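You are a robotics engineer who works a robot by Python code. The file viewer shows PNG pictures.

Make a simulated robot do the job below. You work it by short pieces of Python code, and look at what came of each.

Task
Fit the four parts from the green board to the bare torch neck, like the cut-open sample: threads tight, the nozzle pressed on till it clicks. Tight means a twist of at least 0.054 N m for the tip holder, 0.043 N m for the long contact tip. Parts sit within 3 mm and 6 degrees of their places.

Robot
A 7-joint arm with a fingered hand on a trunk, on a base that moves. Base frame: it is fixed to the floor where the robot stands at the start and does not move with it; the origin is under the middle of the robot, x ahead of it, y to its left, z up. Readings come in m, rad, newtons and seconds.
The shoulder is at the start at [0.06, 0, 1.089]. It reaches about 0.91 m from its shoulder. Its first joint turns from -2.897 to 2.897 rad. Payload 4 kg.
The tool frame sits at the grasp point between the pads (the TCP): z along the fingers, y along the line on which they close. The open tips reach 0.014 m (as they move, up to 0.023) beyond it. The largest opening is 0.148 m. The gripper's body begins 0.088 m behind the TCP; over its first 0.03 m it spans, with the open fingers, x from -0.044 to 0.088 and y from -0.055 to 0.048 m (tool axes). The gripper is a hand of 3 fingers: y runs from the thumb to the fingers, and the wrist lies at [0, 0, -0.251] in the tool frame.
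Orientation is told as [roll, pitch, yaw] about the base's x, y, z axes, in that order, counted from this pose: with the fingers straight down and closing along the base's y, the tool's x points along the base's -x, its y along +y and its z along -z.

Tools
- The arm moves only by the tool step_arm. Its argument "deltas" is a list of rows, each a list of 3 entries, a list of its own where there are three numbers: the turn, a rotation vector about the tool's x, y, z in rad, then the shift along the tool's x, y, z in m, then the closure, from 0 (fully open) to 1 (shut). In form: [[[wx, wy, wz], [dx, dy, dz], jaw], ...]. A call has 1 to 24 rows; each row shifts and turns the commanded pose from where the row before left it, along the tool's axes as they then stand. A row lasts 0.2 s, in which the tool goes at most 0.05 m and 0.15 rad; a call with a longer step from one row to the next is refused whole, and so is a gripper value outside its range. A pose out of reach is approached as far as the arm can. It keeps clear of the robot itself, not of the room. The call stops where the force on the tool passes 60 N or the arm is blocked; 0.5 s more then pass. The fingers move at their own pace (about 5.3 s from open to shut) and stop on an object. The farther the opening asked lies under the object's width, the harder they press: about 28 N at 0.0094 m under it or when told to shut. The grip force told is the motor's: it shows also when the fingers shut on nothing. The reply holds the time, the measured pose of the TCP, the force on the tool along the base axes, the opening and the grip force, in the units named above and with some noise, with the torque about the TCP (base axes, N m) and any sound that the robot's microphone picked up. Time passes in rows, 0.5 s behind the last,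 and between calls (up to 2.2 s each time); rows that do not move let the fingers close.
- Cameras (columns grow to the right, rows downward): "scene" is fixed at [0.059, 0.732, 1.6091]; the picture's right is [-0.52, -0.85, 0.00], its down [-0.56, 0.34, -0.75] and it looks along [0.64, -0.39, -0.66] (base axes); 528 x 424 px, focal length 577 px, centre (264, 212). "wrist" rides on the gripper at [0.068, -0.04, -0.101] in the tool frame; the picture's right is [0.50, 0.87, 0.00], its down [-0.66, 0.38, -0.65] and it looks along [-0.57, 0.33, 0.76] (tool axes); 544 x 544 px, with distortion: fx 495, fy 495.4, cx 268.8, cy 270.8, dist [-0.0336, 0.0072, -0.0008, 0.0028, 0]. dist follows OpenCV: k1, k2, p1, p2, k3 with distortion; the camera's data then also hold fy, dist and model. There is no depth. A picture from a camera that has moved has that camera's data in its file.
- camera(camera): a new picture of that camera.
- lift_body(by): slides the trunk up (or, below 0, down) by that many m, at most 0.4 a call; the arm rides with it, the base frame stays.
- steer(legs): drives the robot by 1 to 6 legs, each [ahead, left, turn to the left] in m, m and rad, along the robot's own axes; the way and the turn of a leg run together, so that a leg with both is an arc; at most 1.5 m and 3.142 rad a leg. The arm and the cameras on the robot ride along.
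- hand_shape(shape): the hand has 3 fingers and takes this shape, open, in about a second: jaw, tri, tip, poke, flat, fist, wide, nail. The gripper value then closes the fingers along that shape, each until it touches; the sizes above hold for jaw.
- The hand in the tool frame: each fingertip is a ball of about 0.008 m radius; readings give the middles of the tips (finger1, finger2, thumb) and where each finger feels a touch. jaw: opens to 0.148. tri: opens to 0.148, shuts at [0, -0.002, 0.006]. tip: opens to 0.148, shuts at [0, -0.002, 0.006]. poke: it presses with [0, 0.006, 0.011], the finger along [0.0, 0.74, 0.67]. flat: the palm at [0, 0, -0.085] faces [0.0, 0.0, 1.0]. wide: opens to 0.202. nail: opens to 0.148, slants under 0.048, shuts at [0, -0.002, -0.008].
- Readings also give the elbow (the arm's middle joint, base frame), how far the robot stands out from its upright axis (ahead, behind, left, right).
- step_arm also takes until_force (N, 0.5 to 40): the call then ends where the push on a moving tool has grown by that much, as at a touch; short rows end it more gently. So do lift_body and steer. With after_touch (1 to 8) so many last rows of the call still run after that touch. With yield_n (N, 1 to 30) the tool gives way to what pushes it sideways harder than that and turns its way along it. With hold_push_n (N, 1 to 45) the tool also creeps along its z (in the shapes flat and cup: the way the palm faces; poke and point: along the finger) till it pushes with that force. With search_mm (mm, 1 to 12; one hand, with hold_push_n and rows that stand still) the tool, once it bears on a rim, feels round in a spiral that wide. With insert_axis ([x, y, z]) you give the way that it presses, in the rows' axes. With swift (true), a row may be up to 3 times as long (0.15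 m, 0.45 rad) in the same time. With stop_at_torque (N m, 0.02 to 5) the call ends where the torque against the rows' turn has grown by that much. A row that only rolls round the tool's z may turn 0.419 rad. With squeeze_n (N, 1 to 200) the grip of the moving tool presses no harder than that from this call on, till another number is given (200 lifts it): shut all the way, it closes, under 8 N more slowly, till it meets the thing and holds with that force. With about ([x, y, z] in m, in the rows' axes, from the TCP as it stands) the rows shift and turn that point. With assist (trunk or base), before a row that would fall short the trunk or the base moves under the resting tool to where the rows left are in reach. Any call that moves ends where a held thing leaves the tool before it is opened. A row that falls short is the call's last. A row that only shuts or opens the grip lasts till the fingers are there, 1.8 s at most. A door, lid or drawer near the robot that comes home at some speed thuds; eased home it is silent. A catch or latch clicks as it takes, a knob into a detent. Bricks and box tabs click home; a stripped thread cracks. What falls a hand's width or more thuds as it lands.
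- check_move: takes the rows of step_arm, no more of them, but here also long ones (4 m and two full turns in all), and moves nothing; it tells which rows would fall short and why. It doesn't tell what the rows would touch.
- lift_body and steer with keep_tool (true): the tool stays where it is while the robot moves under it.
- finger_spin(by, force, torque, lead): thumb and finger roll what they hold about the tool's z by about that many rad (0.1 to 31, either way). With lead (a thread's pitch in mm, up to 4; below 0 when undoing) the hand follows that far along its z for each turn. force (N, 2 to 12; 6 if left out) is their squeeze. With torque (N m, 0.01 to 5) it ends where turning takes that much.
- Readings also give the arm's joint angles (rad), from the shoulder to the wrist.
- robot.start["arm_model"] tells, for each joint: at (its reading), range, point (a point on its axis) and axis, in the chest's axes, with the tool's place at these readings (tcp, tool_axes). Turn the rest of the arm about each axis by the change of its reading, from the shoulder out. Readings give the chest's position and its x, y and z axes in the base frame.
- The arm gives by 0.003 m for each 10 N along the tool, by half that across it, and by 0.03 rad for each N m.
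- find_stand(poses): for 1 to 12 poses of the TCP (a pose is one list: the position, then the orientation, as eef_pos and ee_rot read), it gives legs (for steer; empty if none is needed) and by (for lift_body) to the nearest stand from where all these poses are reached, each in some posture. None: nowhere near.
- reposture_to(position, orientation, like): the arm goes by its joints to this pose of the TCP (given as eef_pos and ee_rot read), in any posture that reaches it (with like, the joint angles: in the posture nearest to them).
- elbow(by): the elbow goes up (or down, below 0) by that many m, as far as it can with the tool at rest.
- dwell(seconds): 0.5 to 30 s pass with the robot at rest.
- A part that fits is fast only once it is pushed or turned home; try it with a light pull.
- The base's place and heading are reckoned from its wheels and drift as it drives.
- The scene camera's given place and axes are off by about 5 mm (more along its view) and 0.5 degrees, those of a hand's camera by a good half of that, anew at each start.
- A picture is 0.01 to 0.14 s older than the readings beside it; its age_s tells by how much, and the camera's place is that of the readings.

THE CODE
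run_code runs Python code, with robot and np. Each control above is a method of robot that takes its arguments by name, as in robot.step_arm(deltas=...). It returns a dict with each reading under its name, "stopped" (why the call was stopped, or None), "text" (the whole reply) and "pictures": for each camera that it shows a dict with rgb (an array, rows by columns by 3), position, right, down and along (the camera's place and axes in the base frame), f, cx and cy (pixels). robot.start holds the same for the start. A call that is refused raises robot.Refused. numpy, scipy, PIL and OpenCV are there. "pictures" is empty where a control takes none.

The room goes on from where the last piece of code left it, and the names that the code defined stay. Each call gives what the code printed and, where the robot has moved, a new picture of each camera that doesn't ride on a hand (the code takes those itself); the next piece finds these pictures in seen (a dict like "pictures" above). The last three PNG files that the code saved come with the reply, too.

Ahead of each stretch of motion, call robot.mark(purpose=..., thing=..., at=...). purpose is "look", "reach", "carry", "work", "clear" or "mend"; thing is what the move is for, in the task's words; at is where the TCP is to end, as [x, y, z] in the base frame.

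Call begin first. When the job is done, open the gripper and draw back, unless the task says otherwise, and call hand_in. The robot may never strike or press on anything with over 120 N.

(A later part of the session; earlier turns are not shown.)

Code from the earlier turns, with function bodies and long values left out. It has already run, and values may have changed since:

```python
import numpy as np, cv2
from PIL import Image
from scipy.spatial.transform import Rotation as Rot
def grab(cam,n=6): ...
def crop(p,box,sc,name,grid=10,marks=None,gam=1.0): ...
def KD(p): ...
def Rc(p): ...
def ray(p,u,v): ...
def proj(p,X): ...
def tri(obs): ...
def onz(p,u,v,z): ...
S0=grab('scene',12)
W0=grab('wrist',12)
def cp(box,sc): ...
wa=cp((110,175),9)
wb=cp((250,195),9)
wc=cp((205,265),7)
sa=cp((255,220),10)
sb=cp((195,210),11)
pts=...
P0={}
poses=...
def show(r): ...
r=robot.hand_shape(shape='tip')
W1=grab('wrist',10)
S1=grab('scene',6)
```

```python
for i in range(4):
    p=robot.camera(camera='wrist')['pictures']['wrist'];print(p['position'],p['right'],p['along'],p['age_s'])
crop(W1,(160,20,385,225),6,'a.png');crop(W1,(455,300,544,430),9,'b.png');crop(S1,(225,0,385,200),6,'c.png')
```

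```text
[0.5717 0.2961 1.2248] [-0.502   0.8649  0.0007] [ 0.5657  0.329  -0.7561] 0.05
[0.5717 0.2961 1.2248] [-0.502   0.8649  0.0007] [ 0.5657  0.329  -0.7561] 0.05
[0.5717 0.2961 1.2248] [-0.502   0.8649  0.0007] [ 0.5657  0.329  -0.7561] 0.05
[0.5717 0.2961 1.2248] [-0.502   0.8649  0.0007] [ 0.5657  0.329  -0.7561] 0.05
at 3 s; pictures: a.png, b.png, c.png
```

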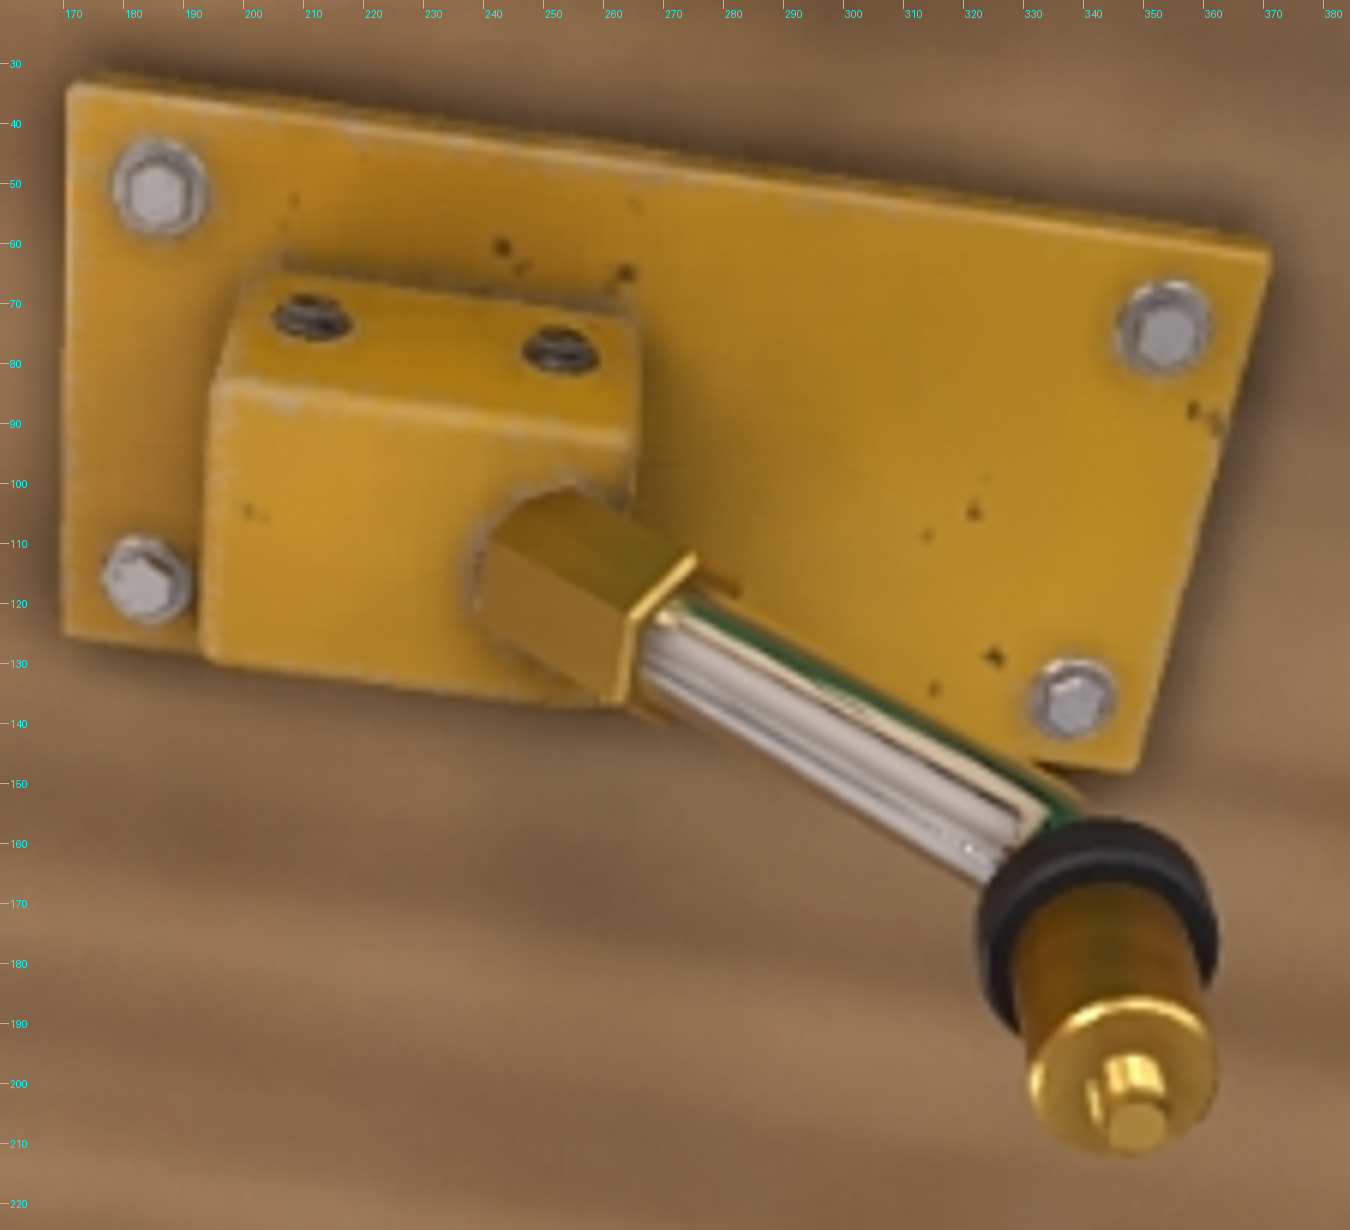

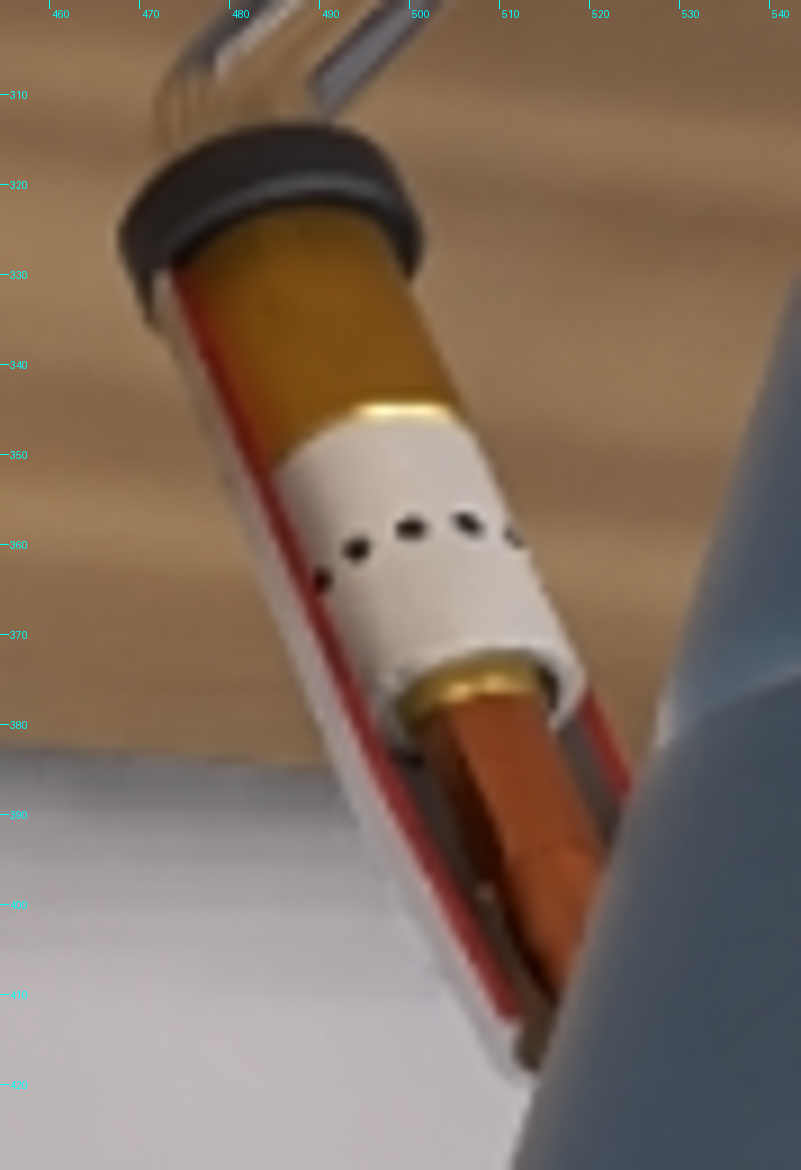

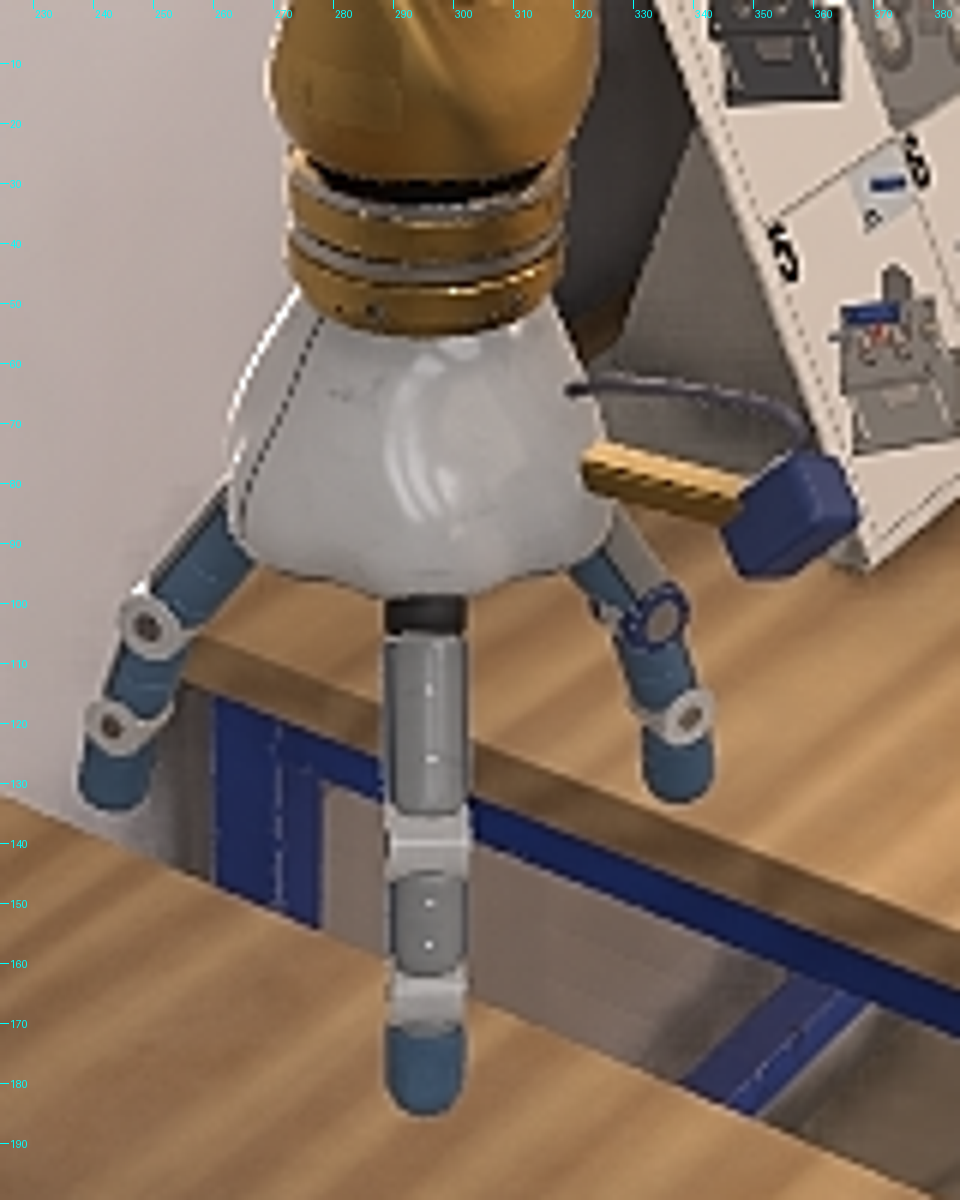

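```python
R0=np.diag([-1.,1,-1])
def Rtool(rpy): return Rot.from_euler('xyz',rpy).as_matrix()@R0
CP=np.array([0.6395,0.3365,1.1225]);CR=Rtool([0,0,0.002]);JAW=0.0
LOG=[]
def rows_to(path,jaw,Rend=None):
    global CP,CR
    rows=[];p=CP.copy();R=CR.copy();n=len(path)
    w=np.zeros(3) if Rend is None else Rot.from_matrix(CR.T@Rend).as_rotvec()
    seg=np.linalg.norm(np.diff(np.vstack([CP,path]),axis=0),axis=1)
    fr=seg/seg.sum() if seg.sum()>0.005 else np.ones(n)/n
    js=jaw if hasattr(jaw,'__len__') else [jaw]*n
    for q,f,j in zip(path,fr,js):
        d=R.T@(q-p);rows.append([(w*f).tolist(),d.tolist(),float(j)]);p=np.array(q);R=R@Rot.from_rotvec(w*f).as_matrix()
    return rows,p,R
def line(to,n):
    s=(1-np.cos(np.pi*np.arange(1,n+1)/n))/2
    return CP+np.outer(s,np.array(to)-CP)
KEYS=['stopped','time_s','eef_pos','ee_rot','contact_force','wrist_torque','opening','grasp_force','fingertips']
def brief(r):
    skip=('elbow','trunk travel','robot x','stands out','chest axes','shape')
    print('\n'.join(l for l in r['text'].split('\n') if not l.startswith(skip)))
def run(path,jaw=None,Rend=None,**kw):
    global CP,CR,JAW,LAST
    if jaw is None: jaw=JAW
    rows,p,R=rows_to(path,jaw,Rend)
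    r=robot.step_arm(deltas=rows,**kw);LAST=r
    CP=p;CR=R;JAW=rows[-1][2]
    LOG.append((CP.copy(),{k:v for k,v in r.items() if k!='pictures'}))
    print('cmd',CP);brief(r)
    return r
def snap(n=3):
    p=grab('wrist',n);p['cmd']=CP.copy();p['cmdR']=CR.copy();p['r']={k:v for k,v in LAST.items() if k!='pictures'}
    print('cam',p['position'],'cam-cmd',p['position']-CP,p['right'],p['along'])
    return p
a=robot.camera(camera='wrist')['pictures']['wrist']['rgb'].astype(float);print('noise',np.std(a-W1['rgb']))
W1['cmd']=CP.copy();W1['cmdR']=CR.copy()
robot.mark(purpose='reach',thing='tip holder',at=[0.642,0.248,0.845])
r=run(line([0.640,0.248,0.975],12),jaw=0.6)
print(r['pictures'].keys())
W2=snap();crop(W2,(0,0,544,544),2,'a.png',grid=50)
```

```text
noise 3.867866881548987
cmd [0.64  0.248 0.975]
time_s: 5.7
eef_pos: [0.6401, 0.2483, 0.975]
ee_rot: [0.001, -0.002, 0.002]
contact_force: [-0.2, -0.3, -0.5]
wrist_torque: [0.0, 0.0, 0.01]
opening: 0.0581
grasp_force: 0.2
fingertips: [[0.0321, 0.0188, 0.0063], [-0.0326, 0.0192, 0.0067], [0.0003, -0.0375, 0.006]]
joint angles: [-0.522, 0.239, -0.295, 2.047, 0.091, 0.867, -1.395]
joints allow a turn about the tool's z of: [5.236, -1.745]
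chest position: [0.2117, 0.1492, 1.0887]
dict_keys([])
cam [0.5723 0.2073 1.0756] cam-cmd [-0.0677 -0.0407  0.1006] [-0.5009  0.8655  0.0013] [ 0.5656  0.3284 -0.7564]
at 6 s; pictures: scene, a.png
```

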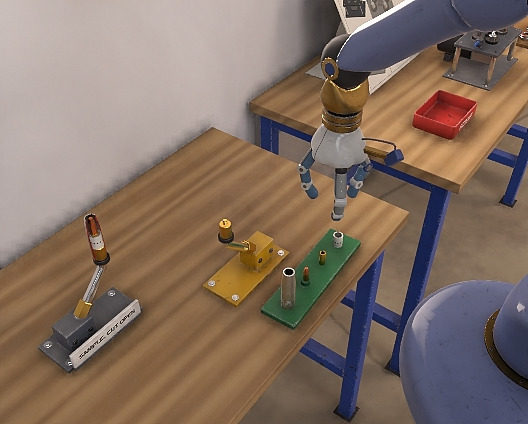

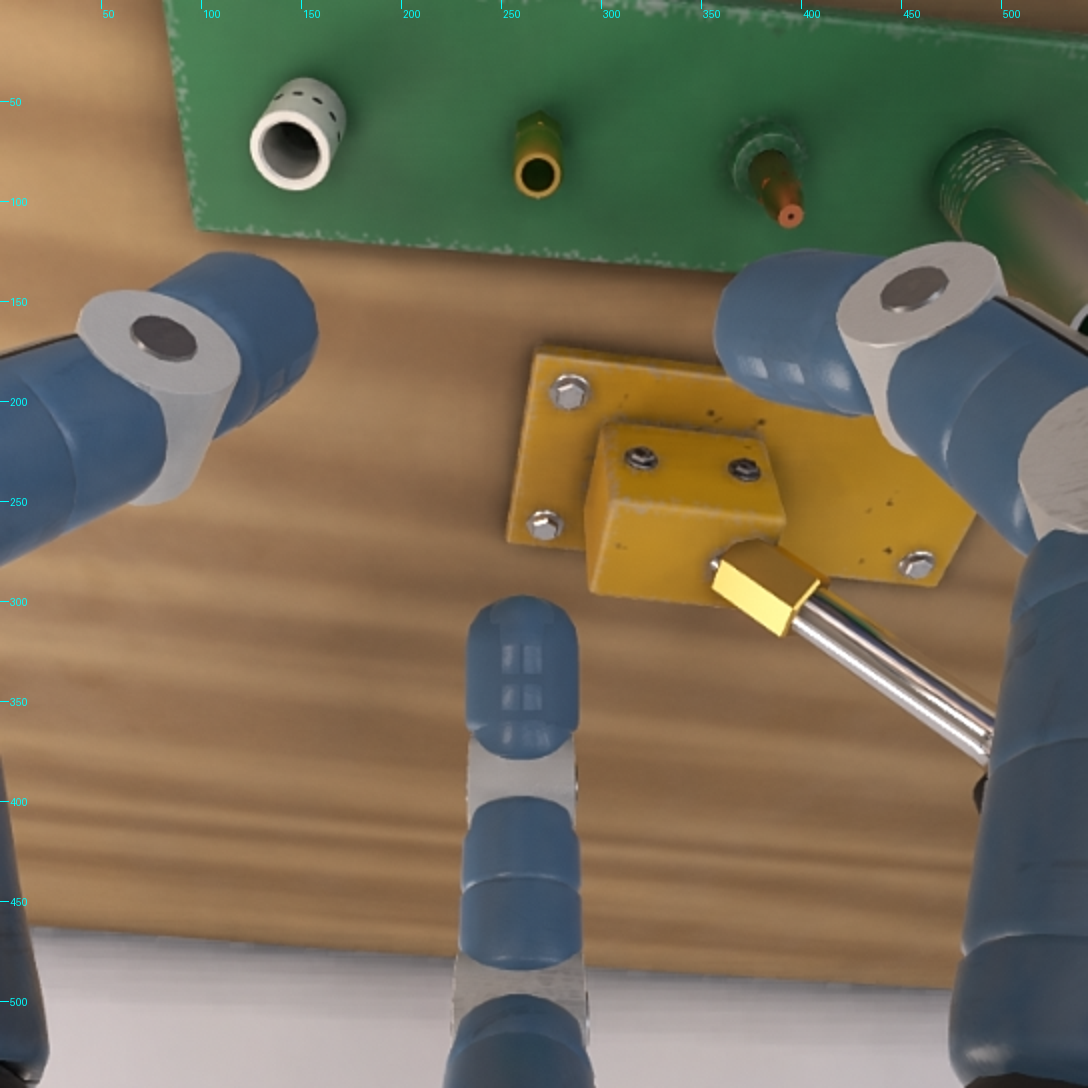

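```python
W2=snap(10)
crop(W2,(85,25,295,125),7,'a.png',gam=0.7);crop(W2,(345,40,544,175),7,'b.png',gam=0.8);crop(W2,(245,165,495,325),6,'c.png')
```

```text
cam [0.5723 0.2073 1.0756] cam-cmd [-0.0677 -0.0407  0.1006] [-0.5009  0.8655  0.0013] [ 0.5656  0.3284 -0.7564]
at 6 s; pictures: a.png, b.png, c.png
```

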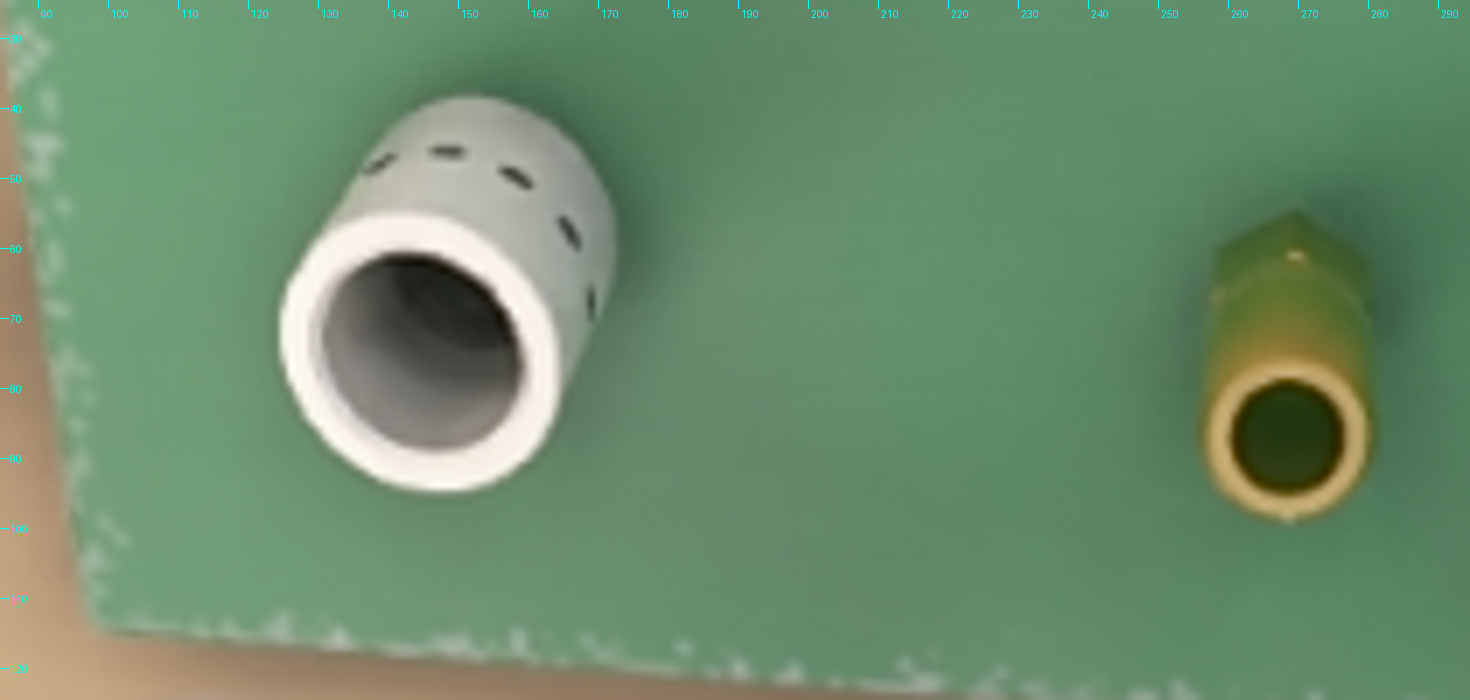

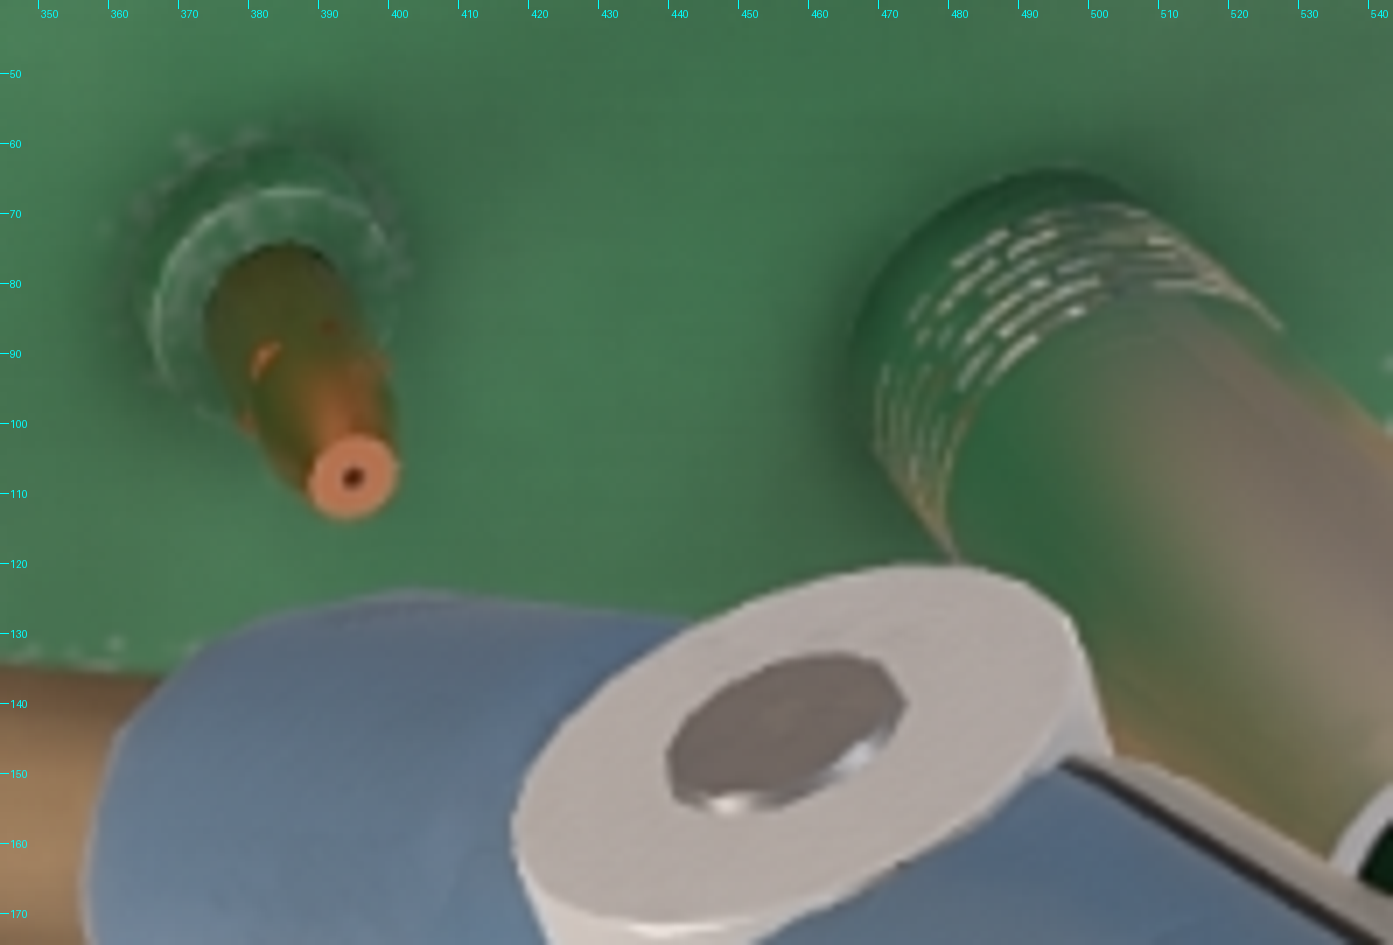

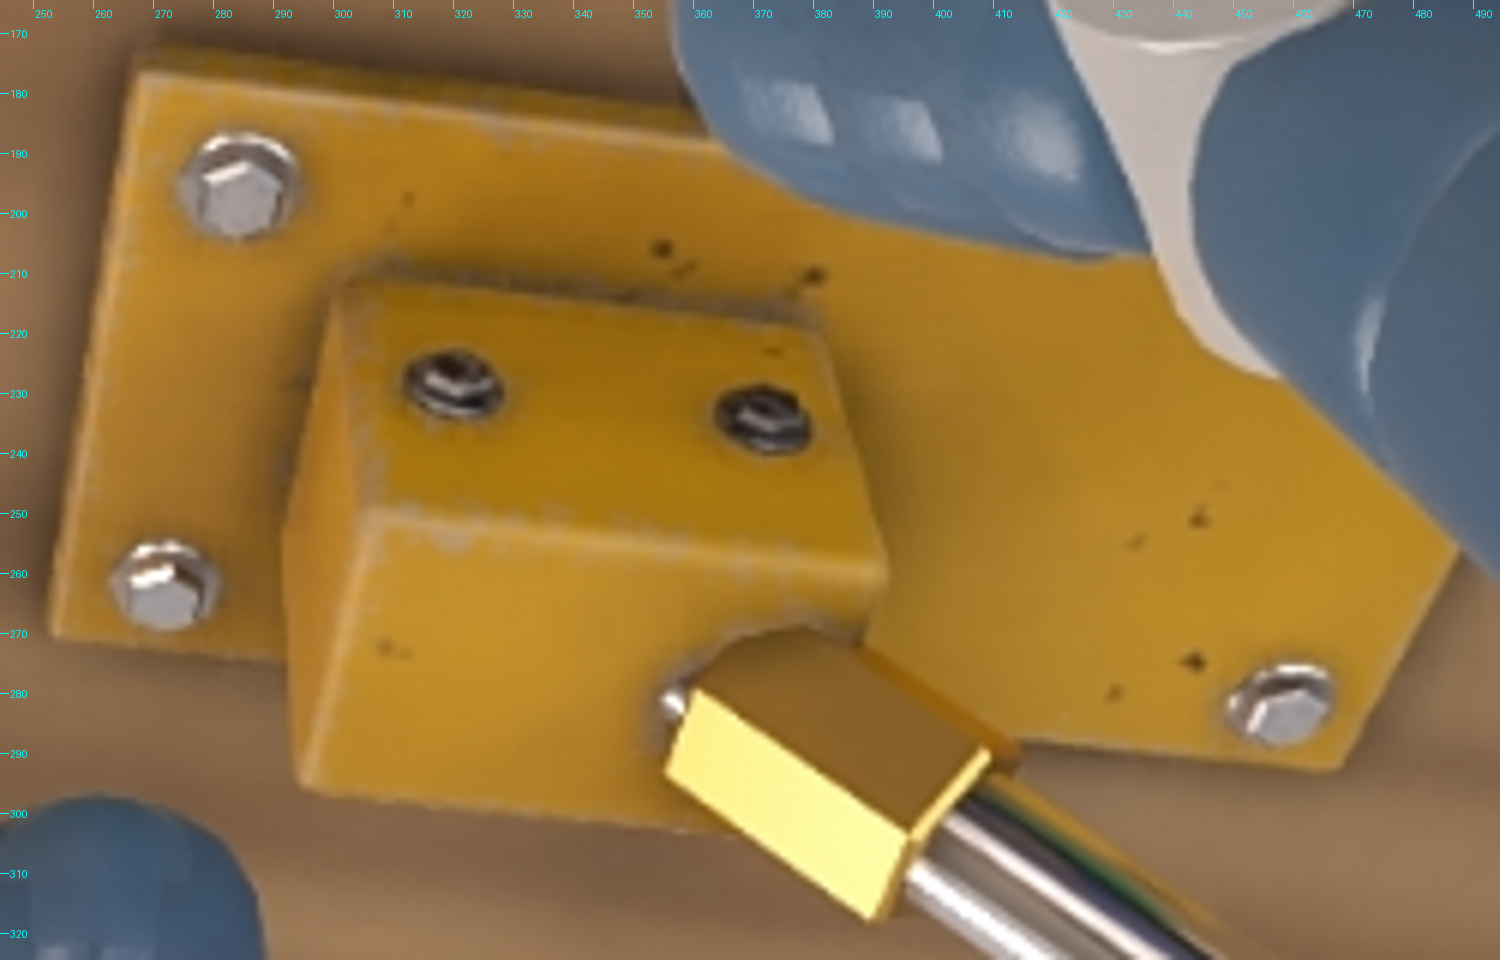

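```python
from scipy.optimize import least_squares
w1=cp((160,20),6);w2a=cp((85,25),7);w2b=cp((345,40),7);w2c=cp((245,165),6)
W0['cmd']=np.array([0.4292,0.1876,1.1225]);W0['cmdR']=Rtool([0,0,0])
V={'W0':W0,'W1':W1,'W2':W2}
OBS=[]
for k,(w,s_) in pts.items():
    if k in('sc1','sc3','k1','k2','k3','stud_top'): 
        if k=='stud_top': OBS.append(('W0',k,w,0.7))
        continue
    sg=0.3 if k.endswith('top') else 0.7
    OBS+= [('W0',k,w,sg),('S',k,s_,sg)]
def add(v,f,d,sg=0.3):
    for k,xy in d.items(): OBS.append((v,k,f(*xy),sg))
add('W0',wc,{'p1':(471,172),'p2':(572,186),'p3':(860,330),'p4':(877,419),'p5':(825,438),'p6':(1043,269),'p7':(820,345),'q1':(273,446)})
add('W0',wc,{'y4':(88,402),'h1':(581,583),'h2':(638,521)},0.7)
add('S',sb,{'p1':(772,628),'p3':(381,806),'p4':(258,776),'p5':(256,731),'p6':(367,961)},0.4)
add('W1',w1,{'p1':(502,248),'p2':(626,273),'p3':(974,512),'p4':(994,656),'p5':(935,689),'p6':(1193,410),'p7':(927,536),'q1':(248,512),'stud_top':(1137,1125),'seat_top':(1124,1077)})
add('W1',w1,{'y1':(69,86),'y2':(1272,257),'y3':(1137,771),'y4':(62,634),'b1':(312,318),'b2':(560,350),'h1':(635,619),'h2':(694,557)},0.7)
add('W2',w2c,{'p1':(662,249),'p2':(814,275),'p3':(1199,519),'p4':(1194,662),'p5':(1115,693),'p7':(1135,542),'q1':(385,648)})
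add('W2',w2c,{'y1':(138,73),'y3':(1340,769),'y4':(50,637),'b1':(453,384),'b2':(763,420),'h1':(910,838),'h2':(987,751)},0.7)
add('W2',w2a,{'dif_top':(420,351),'hol_top':(1287,438)});add('W2',w2a,{'g2':(90,630)},0.7);add('W2',w2b,{'tip_top':(353,477)})
c30,s30=np.cos(np.pi/6),.5
al=np.array([-0.6535*c30,0.6535*s30,0.757]);al/=np.linalg.norm(al);ri=np.array([s30,c30,0])
MR0=np.array([ri,np.cross(al,ri),al]).T;MP0=np.array([0.0684,-0.0395,-0.101])
TAN=[([-0.0711,0.0412,0.006],(261.5,380.0)),([-0.0324,0.0188,0.006],(261.3,297)),([0,-0.0375,0.006],(158.6,165)),([0.0324,0.0188,0.006],(356.2,165)),([0,-0.0375,0.006],(115,125.5)),([0.0324,0.0188,0.006],(404,123.8))]
SYM=[(261.5,400),(261.2,330),(259.3,540)]
GROUPS=[['p1','p2','p3','p4','p5','p6','p7','y1','y2','y3','y4'],['g1','g2','g3','g4']]
def mk(p,pos,R):
    q={k:p[k] for k in('f','cx','cy','fy','dist','rgb') if k in p};q.update(position=pos,right=R[:,0],down=R[:,1],along=R[:,2]);return q
def BA(usetan=True,extra=None):
    names=sorted({o[1] for o in OBS});vs=list(V)
    X0=np.array([tri([((S0 if o[0]=='S' else V[o[0]]),*o[2]) for o in OBS if o[1]==n])[0] for n in names])
    def unpack(x):
        MP=MP0+x[:3];MR=Rot.from_rotvec(x[3:6]).as_matrix()@MR0
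        C={'S':mk(S0,S0['position']+x[6:9],Rot.from_rotvec(x[9:12]).as_matrix()@Rc(S0))}
        for i,v in enumerate(vs):
            d=x[13+6*i:19+6*i];R=Rot.from_rotvec(d[3:]).as_matrix()@V[v]['cmdR']
            C[v]=mk(V[v],V[v]['cmd']+d[:3]+R@MP,R@MR)
        return MP,MR,C,dict(zip(names,x[13+6*len(vs):].reshape(-1,3)))
    def f(x):
        MP,MR,C,X=unpack(x);r=[x[:3]/.003,x[3:6]/.006,x[6:9]/.008,x[9:12]/.01,[x[12]/.001]]
        for i,v in enumerate(vs):
            sg=[.004,.004,.0006,.002,.002,.005] if v=='W0' else [.0005]*3+[.002]*3
            r.append(x[13+6*i:19+6*i]/sg)
        for v in C:
            o=[a for a in OBS if a[0]==v]
            if o: r.append(((proj(C[v],np.array([X[a[1]] for a in o]))-np.array([a[2] for a in o]))/np.array([[a[3]] for a in o])).ravel())
        for g in GROUPS:
            z=np.array([X[n][2] for n in g]);r.append((z-z.mean())/.0002)
        if usetan:
            T=mk(W0,MP,MR)
            for c,uv in TAN:
                o,d=ray(T,*uv);r.append([(np.linalg.norm(np.cross(np.array(c)-o,d))-0.0085-x[12])/.0006])
            for uv,L in zip(SYM,[.185,.16,.095]):
                o,d=ray(T,*uv);r.append([(o+d*L)@ri/.0003])
        if extra: r.append(extra(MP,MR,C,X))
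        return np.concatenate(r)
    x0=np.concatenate([np.zeros(13+6*len(vs)),X0.ravel()])
    s=least_squares(f,x0,x_scale=1e-3,loss='soft_l1',f_scale=2)
    MP,MR,C,X=unpack(s.x);print('cost',s.cost,len(s.fun)-len(x0));print('mount',s.x[:6],'scene',s.x[6:12],'r',s.x[12])
    for i,v in enumerate(vs):print(v,s.x[13+6*i:19+6*i])
    cov=np.linalg.inv(s.jac.T@s.jac);sd=np.sqrt(np.diag(cov));print('sd mount',sd[:6])
    for v,n,uv,sg in OBS:
        e=proj(C[v],X[n])[0]-uv
        if np.abs(e).max()>2.2*sg:print('  out',v,n,e)
    for n in names:
        if n.endswith('top') or n in('g1','p1'):print(n,X[n])
    return MP,MR,C,X
BA(False);print();MP,MR,C,X=BA(True)
```

```text
cost 8.4861538885592 99
mount [ 0.0001  0.0002 -0.0008 -0.0024 -0.0029  0.0014] scene [ 0.0009 -0.0015 -0.0064  0.0044  0.0028  0.0066] r -5.932851765199371e-22
W0 [ 0.0005 -0.0003  0.0001 -0.0004 -0.0006  0.0017]
W1 [ 0.0001  0.0001 -0.      0.0004  0.0002 -0.0006]
W2 [-0.0001 -0.0001 -0.      0.0002  0.0001  0.0002]
sd mount [0.0029 0.0029 0.0029 0.003  0.0035 0.0047]
dif_top [0.674  0.1988 0.8368]
g1 [0.6573 0.1536 0.8098]
hol_top [0.6489 0.2531 0.8389]
noz_top [0.5983 0.3617 0.8944]
p1 [0.6987 0.3469 0.8064]
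seat_top [0.695  0.4262 0.9577]
stud_top [0.6967 0.4283 0.9628]
tip_top [0.6236 0.3074 0.8509]

cost 11.996080466337641 108
mount [-0.001   0.0027  0.0002 -0.0054 -0.0005 -0.0011] scene [ 0.0013 -0.0002 -0.0059  0.0057  0.0043  0.0086] r 8.816876083690411e-05
W0 [ 0.0011 -0.0011  0.0001 -0.0006 -0.0009  0.0022]
W1 [ 0.0001 -0.      0.0001 -0.0001  0.0002 -0.0008]
W2 [-0.0002  0.     -0.0001  0.0001  0.0002  0.0003]
sd mount [0.0007 0.0006 0.0012 0.0027 0.0031 0.0035]
dif_top [0.6743 0.2024 0.8358]
g1 [0.6575 0.1573 0.809 ]
hol_top [0.6492 0.2566 0.8379]
noz_top [0.5987 0.3649 0.8935]
p1 [0.6987 0.3506 0.8056]
seat_top [0.6952 0.4296 0.9567]
stud_top [0.6969 0.4317 0.9619]
tip_top [0.6238 0.3108 0.85  ]
at 6 s; pictures: none, as the robot has not moved
```

```python
r=run(line([0.649,0.2565,0.868],8),jaw=0.8)
W3=snap(8);crop(W3,(0,0,544,544),2,'a.png',grid=50);crop(W3,(180,130,340,290),8,'b.png',gam=0.8)
```

```text
cmd [0.649  0.2565 0.868 ]
time_s: 7.7
eef_pos: [0.6494, 0.255, 0.8683]
ee_rot: [0.001, 0.0, 0.002]
contact_force: [-0.4, -0.5, 0.0]
wrist_torque: [-0.01, -0.01, 0.01]
opening: 0.0308
grasp_force: 0.1
fingertips: [[0.0196, 0.0106, 0.0062], [-0.0191, 0.0111, 0.0063], [0.0, -0.0222, 0.0066]]
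joint angles: [-0.487, 0.49, -0.25, 2.093, 0.213, 0.583, -1.484]
joints allow a turn about the tool's z of: [5.236, -2.618]
chest position: [0.2118, 0.1492, 1.0889]
cam [0.5821 0.2157 0.9683] cam-cmd [-0.0669 -0.0408  0.1003] [-0.5009  0.8655 -0.0003] [ 0.5659  0.3273 -0.7567]
at 8 s; pictures: scene, a.png, b.png
```

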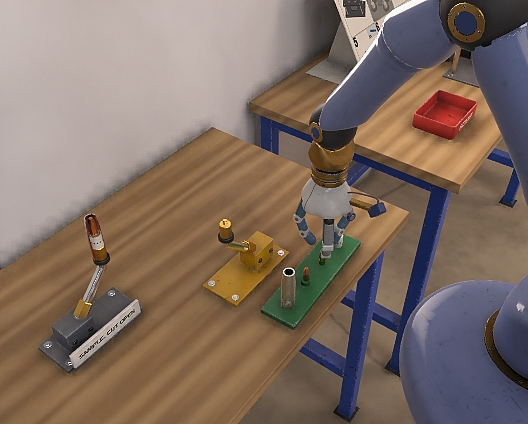

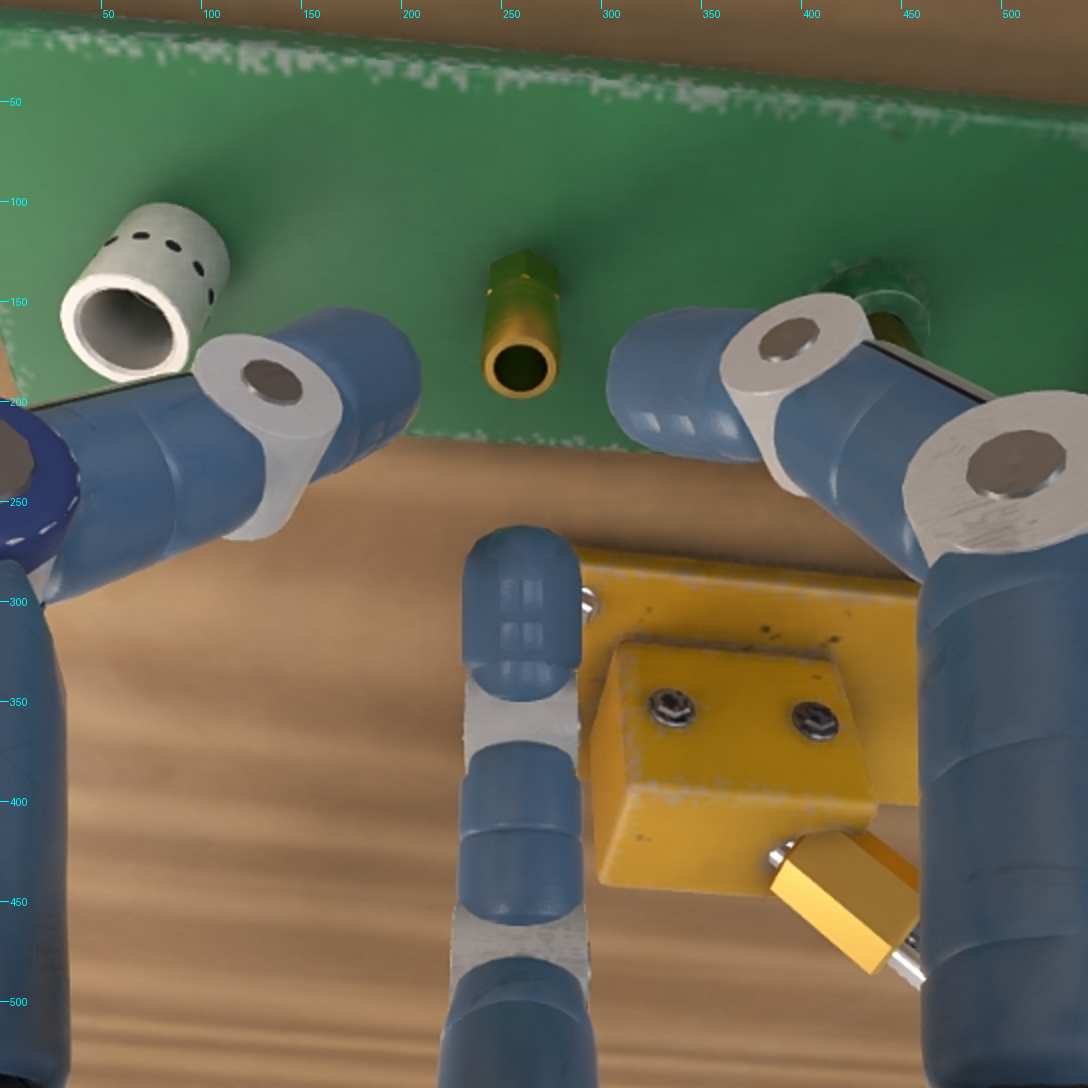

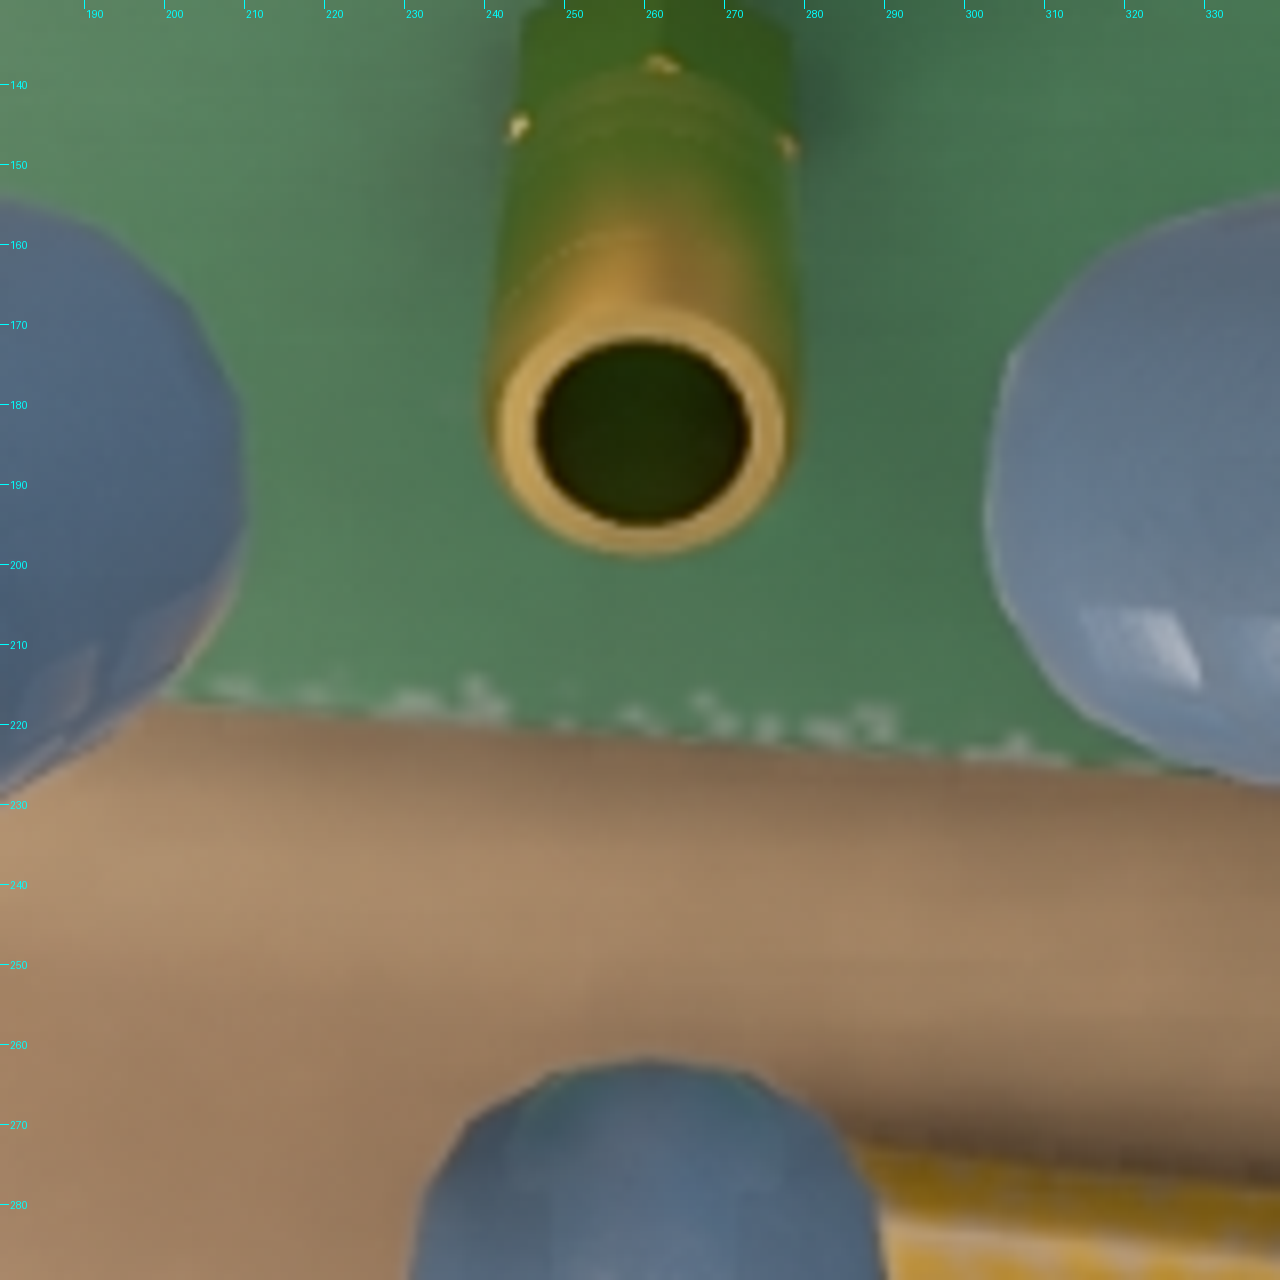

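```python
from scipy import ndimage as ndi
def camof(p):
    return mk(p,p['cmd']+p['cmdR']@MP,p['cmdR']@MR)
def dark(p,uv,rad=4):
    g=p['rgb'][...,:2].mean(2);L=ndi.gaussian_filter(g,1.0)-ndi.gaussian_filter(g,2.5)
    u,v=np.round(uv).astype(int);sub=L[v-rad:v+rad+1,u-rad:u+rad+1];j,i=np.unravel_index(sub.argmin(),sub.shape);u+=i-rad;v+=j-rad
    du=.5*(L[v,u-1]-L[v,u+1])/(L[v,u-1]-2*L[v,u]+L[v,u+1]);dv=.5*(L[v-1,u]-L[v+1,u])/(L[v-1,u]-2*L[v,u]+L[v+1,u])
    return (u+du,v+dv)
c3=camof(W3);V['W3']=W3
for n in['p1','p2','q1']:
    uv=proj(c3,X[n])[0];d=dark(W3,uv);print(n,uv,d);OBS.append(('W3',n,d,0.3))
w3=cp((180,130),8);add('W3',w3,{'hol_top':(643,431)})
OBS.append(('W3','dif_top',(61.7,163.3),0.5));OBS.append(('W3','b1',(335.3,353),0.8));OBS.append(('W3','b2',(407,360),0.8))
TAN+=[([-0.0192,0.0111,0.006],w3(652,1057)),([0,-0.0222,0.006],w3(249,490)),([0.0192,0.0111,0.006],w3(982,500))]
MP,MR,C,X=BA(True)
def circ(c,r,n=40):
    t=np.linspace(0,2*np.pi,n,endpoint=False);return np.array(c)+r*np.c_[np.cos(t),np.sin(t),0*t]
def ov(c,circles,n=40): return np.vstack([proj(c,circ(a,b,n)) for a,b in circles])
Z=np.array([0,0,1.])
h=X['hol_top'];d=X['dif_top'];zb=X['g1'][2]
cs=[(h,.004),(h,.006),([*h[:2],zb],.006),(d,.009),(d,.007),([*d[:2],zb],.009)]
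crop(W3,(20,90,300,210),5,'a.png',marks=ov(C['W3'],cs),gam=.8)
n_=X['seat_top'];cs2=[(n_,.0095),(n_+Z*.008,.003),(n_-Z*.025,.0125),(n_-Z*.032,.0125)]
i1=crop(W1,(315,150,375,220),10,None,marks=ov(C['W1'],cs2));i2=crop(W0,(320,375,365,445),10,None,marks=ov(C['W0'],cs2));i3=crop(S0,(210,212,240,247),20,None,marks=ov(C['S'],cs2))
def cat(ims,name):
    im=Image.new('RGB',(sum(i.width for i in ims),max(i.height for i in ims)));x=0
    for i in ims: im.paste(i,(x,0));x+=i.width
    im.save(name)
cat([i1,i2,i3],'b.png')
```

```text
p1 [382.9124 310.8584] (np.float64(382.4973472095081), np.float64(314.13422452444087))
p2 [417.3288 315.6896] (np.float64(416.7444975853491), np.float64(319.151108577882))
q1 [320.0706 414.7981] (np.float64(319.43619690379944), np.float64(418.22977656663744))
cost 17.73330889536644 125
mount [-0.0008  0.003   0.0006 -0.0054 -0.0026  0.    ] scene [ 0.0027 -0.0015 -0.0075  0.007   0.0026  0.0074] r -0.00019918224456081965
W0 [ 0.0014 -0.0004 -0.     -0.0006 -0.0007  0.0013]
W1 [ 0.0002 -0.0001  0.0001 -0.0001 -0.0001 -0.0012]
W2 [ 0.0001  0.0002  0.0002  0.0008 -0.0005 -0.0002]
W3 [-0.0003 -0.0001 -0.0003 -0.0009  0.0004  0.0012]
sd mount [0.0007 0.0005 0.0012 0.0024 0.0026 0.0034]
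dif_top [0.6747 0.2028 0.8364]
g1 [0.6578 0.1578 0.81  ]
hol_top [0.6496 0.2568 0.839 ]
noz_top [0.5992 0.3649 0.8944]
p1 [0.6992 0.3505 0.8068]
seat_top [0.6954 0.4291 0.9577]
stud_top [0.6971 0.4312 0.9629]
tip_top [0.6244 0.3109 0.8508]
at 8 s; pictures: a.png, b.png
```

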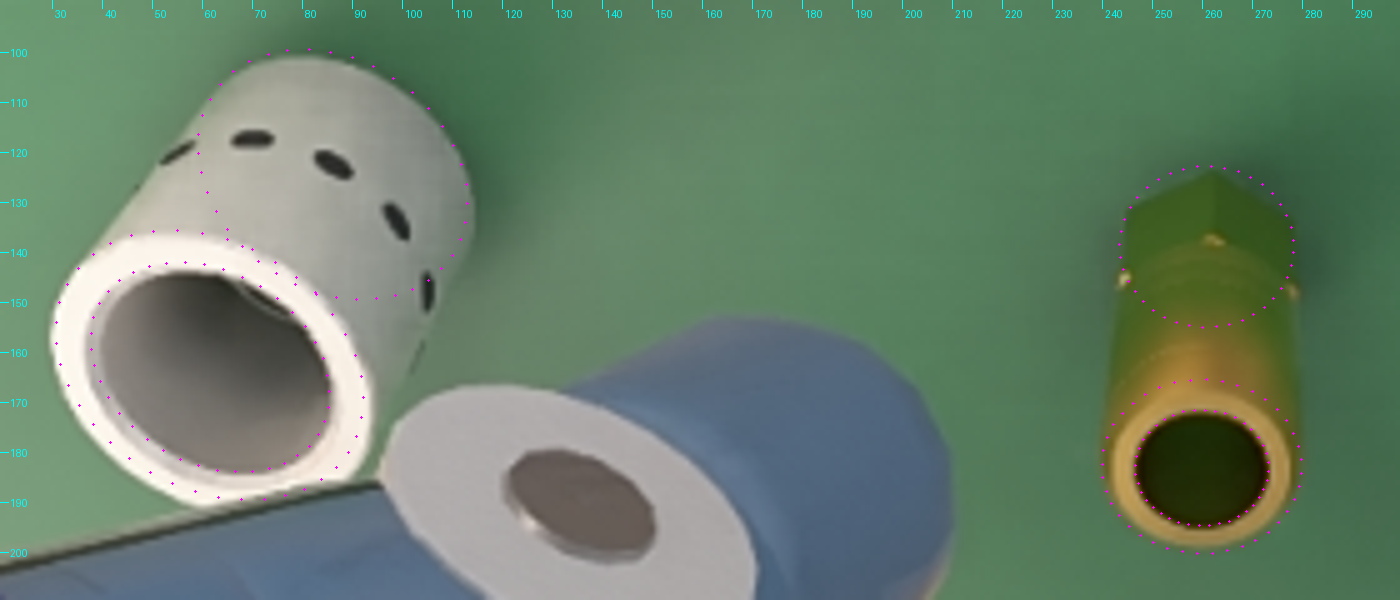

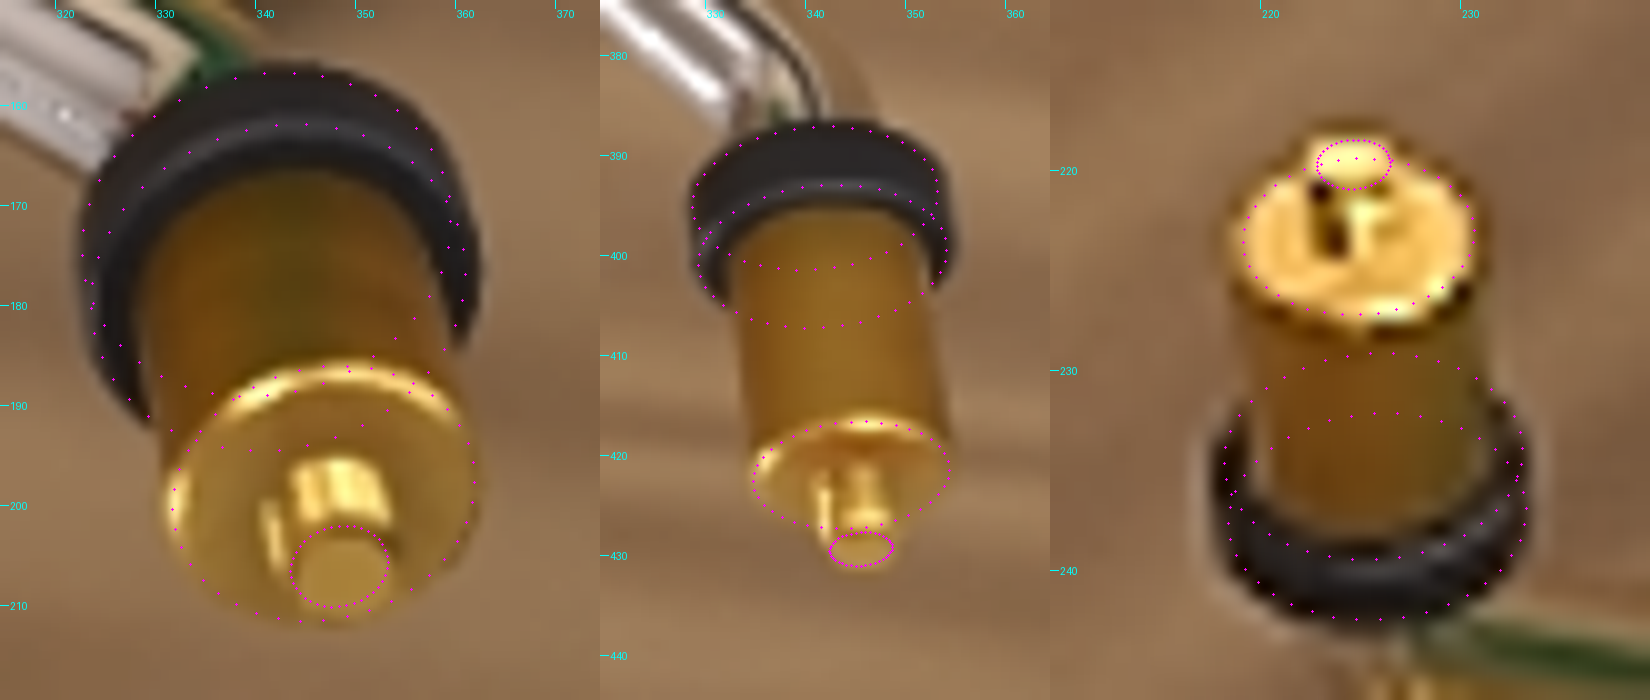

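```python
tg=[0.6497,0.2568,0.834]
path=np.vstack([line(tg,6),[tg]*3])
r=run(path,jaw=[0.85]*7+[1,1],squeeze_n=12)
W4=snap(5);crop(W4,(0,0,544,544),2,'a.png',grid=50)
crop(W4,(180,150,340,310),8,'b.png',gam=0.8,marks=ov(camof(W4),cs[:3]))
```

```text
cmd [0.6497 0.2568 0.834 ]
time_s: 10.8
eef_pos: [0.6489, 0.2576, 0.8344]
ee_rot: [0.001, -0.002, 0.002]
contact_force: [0.3, -1.1, 0.3]
mean force: [0.02, -0.67, 0.29]
wrist_torque: [-0.01, -0.03, 0.0]
opening: 0.0099
grasp_force: 9.8
fingertips: [[0.0109, 0.0063, 0.0051], [-0.0099, 0.0054, 0.0053], [0.0003, -0.0106, 0.0066]]
touch: [[0.0062, 0.0029, 0.0055], [-0.0044, 0.0033, 0.0049], [0.0007, -0.006, 0.0056]]
joint angles: [-0.456, 0.572, -0.209, 2.096, 0.239, 0.496, -1.504]
joints allow a turn about the tool's z of: [5.236, -2.618]
chest position: [0.2118, 0.1491, 1.0889]
cam [0.5815 0.216  0.9353] cam-cmd [-0.0682 -0.0408  0.1013] [-0.5007  0.8657 -0.0001] [ 0.5659  0.3273 -0.7568]
at 11 s; pictures: scene, a.png, b.png
```

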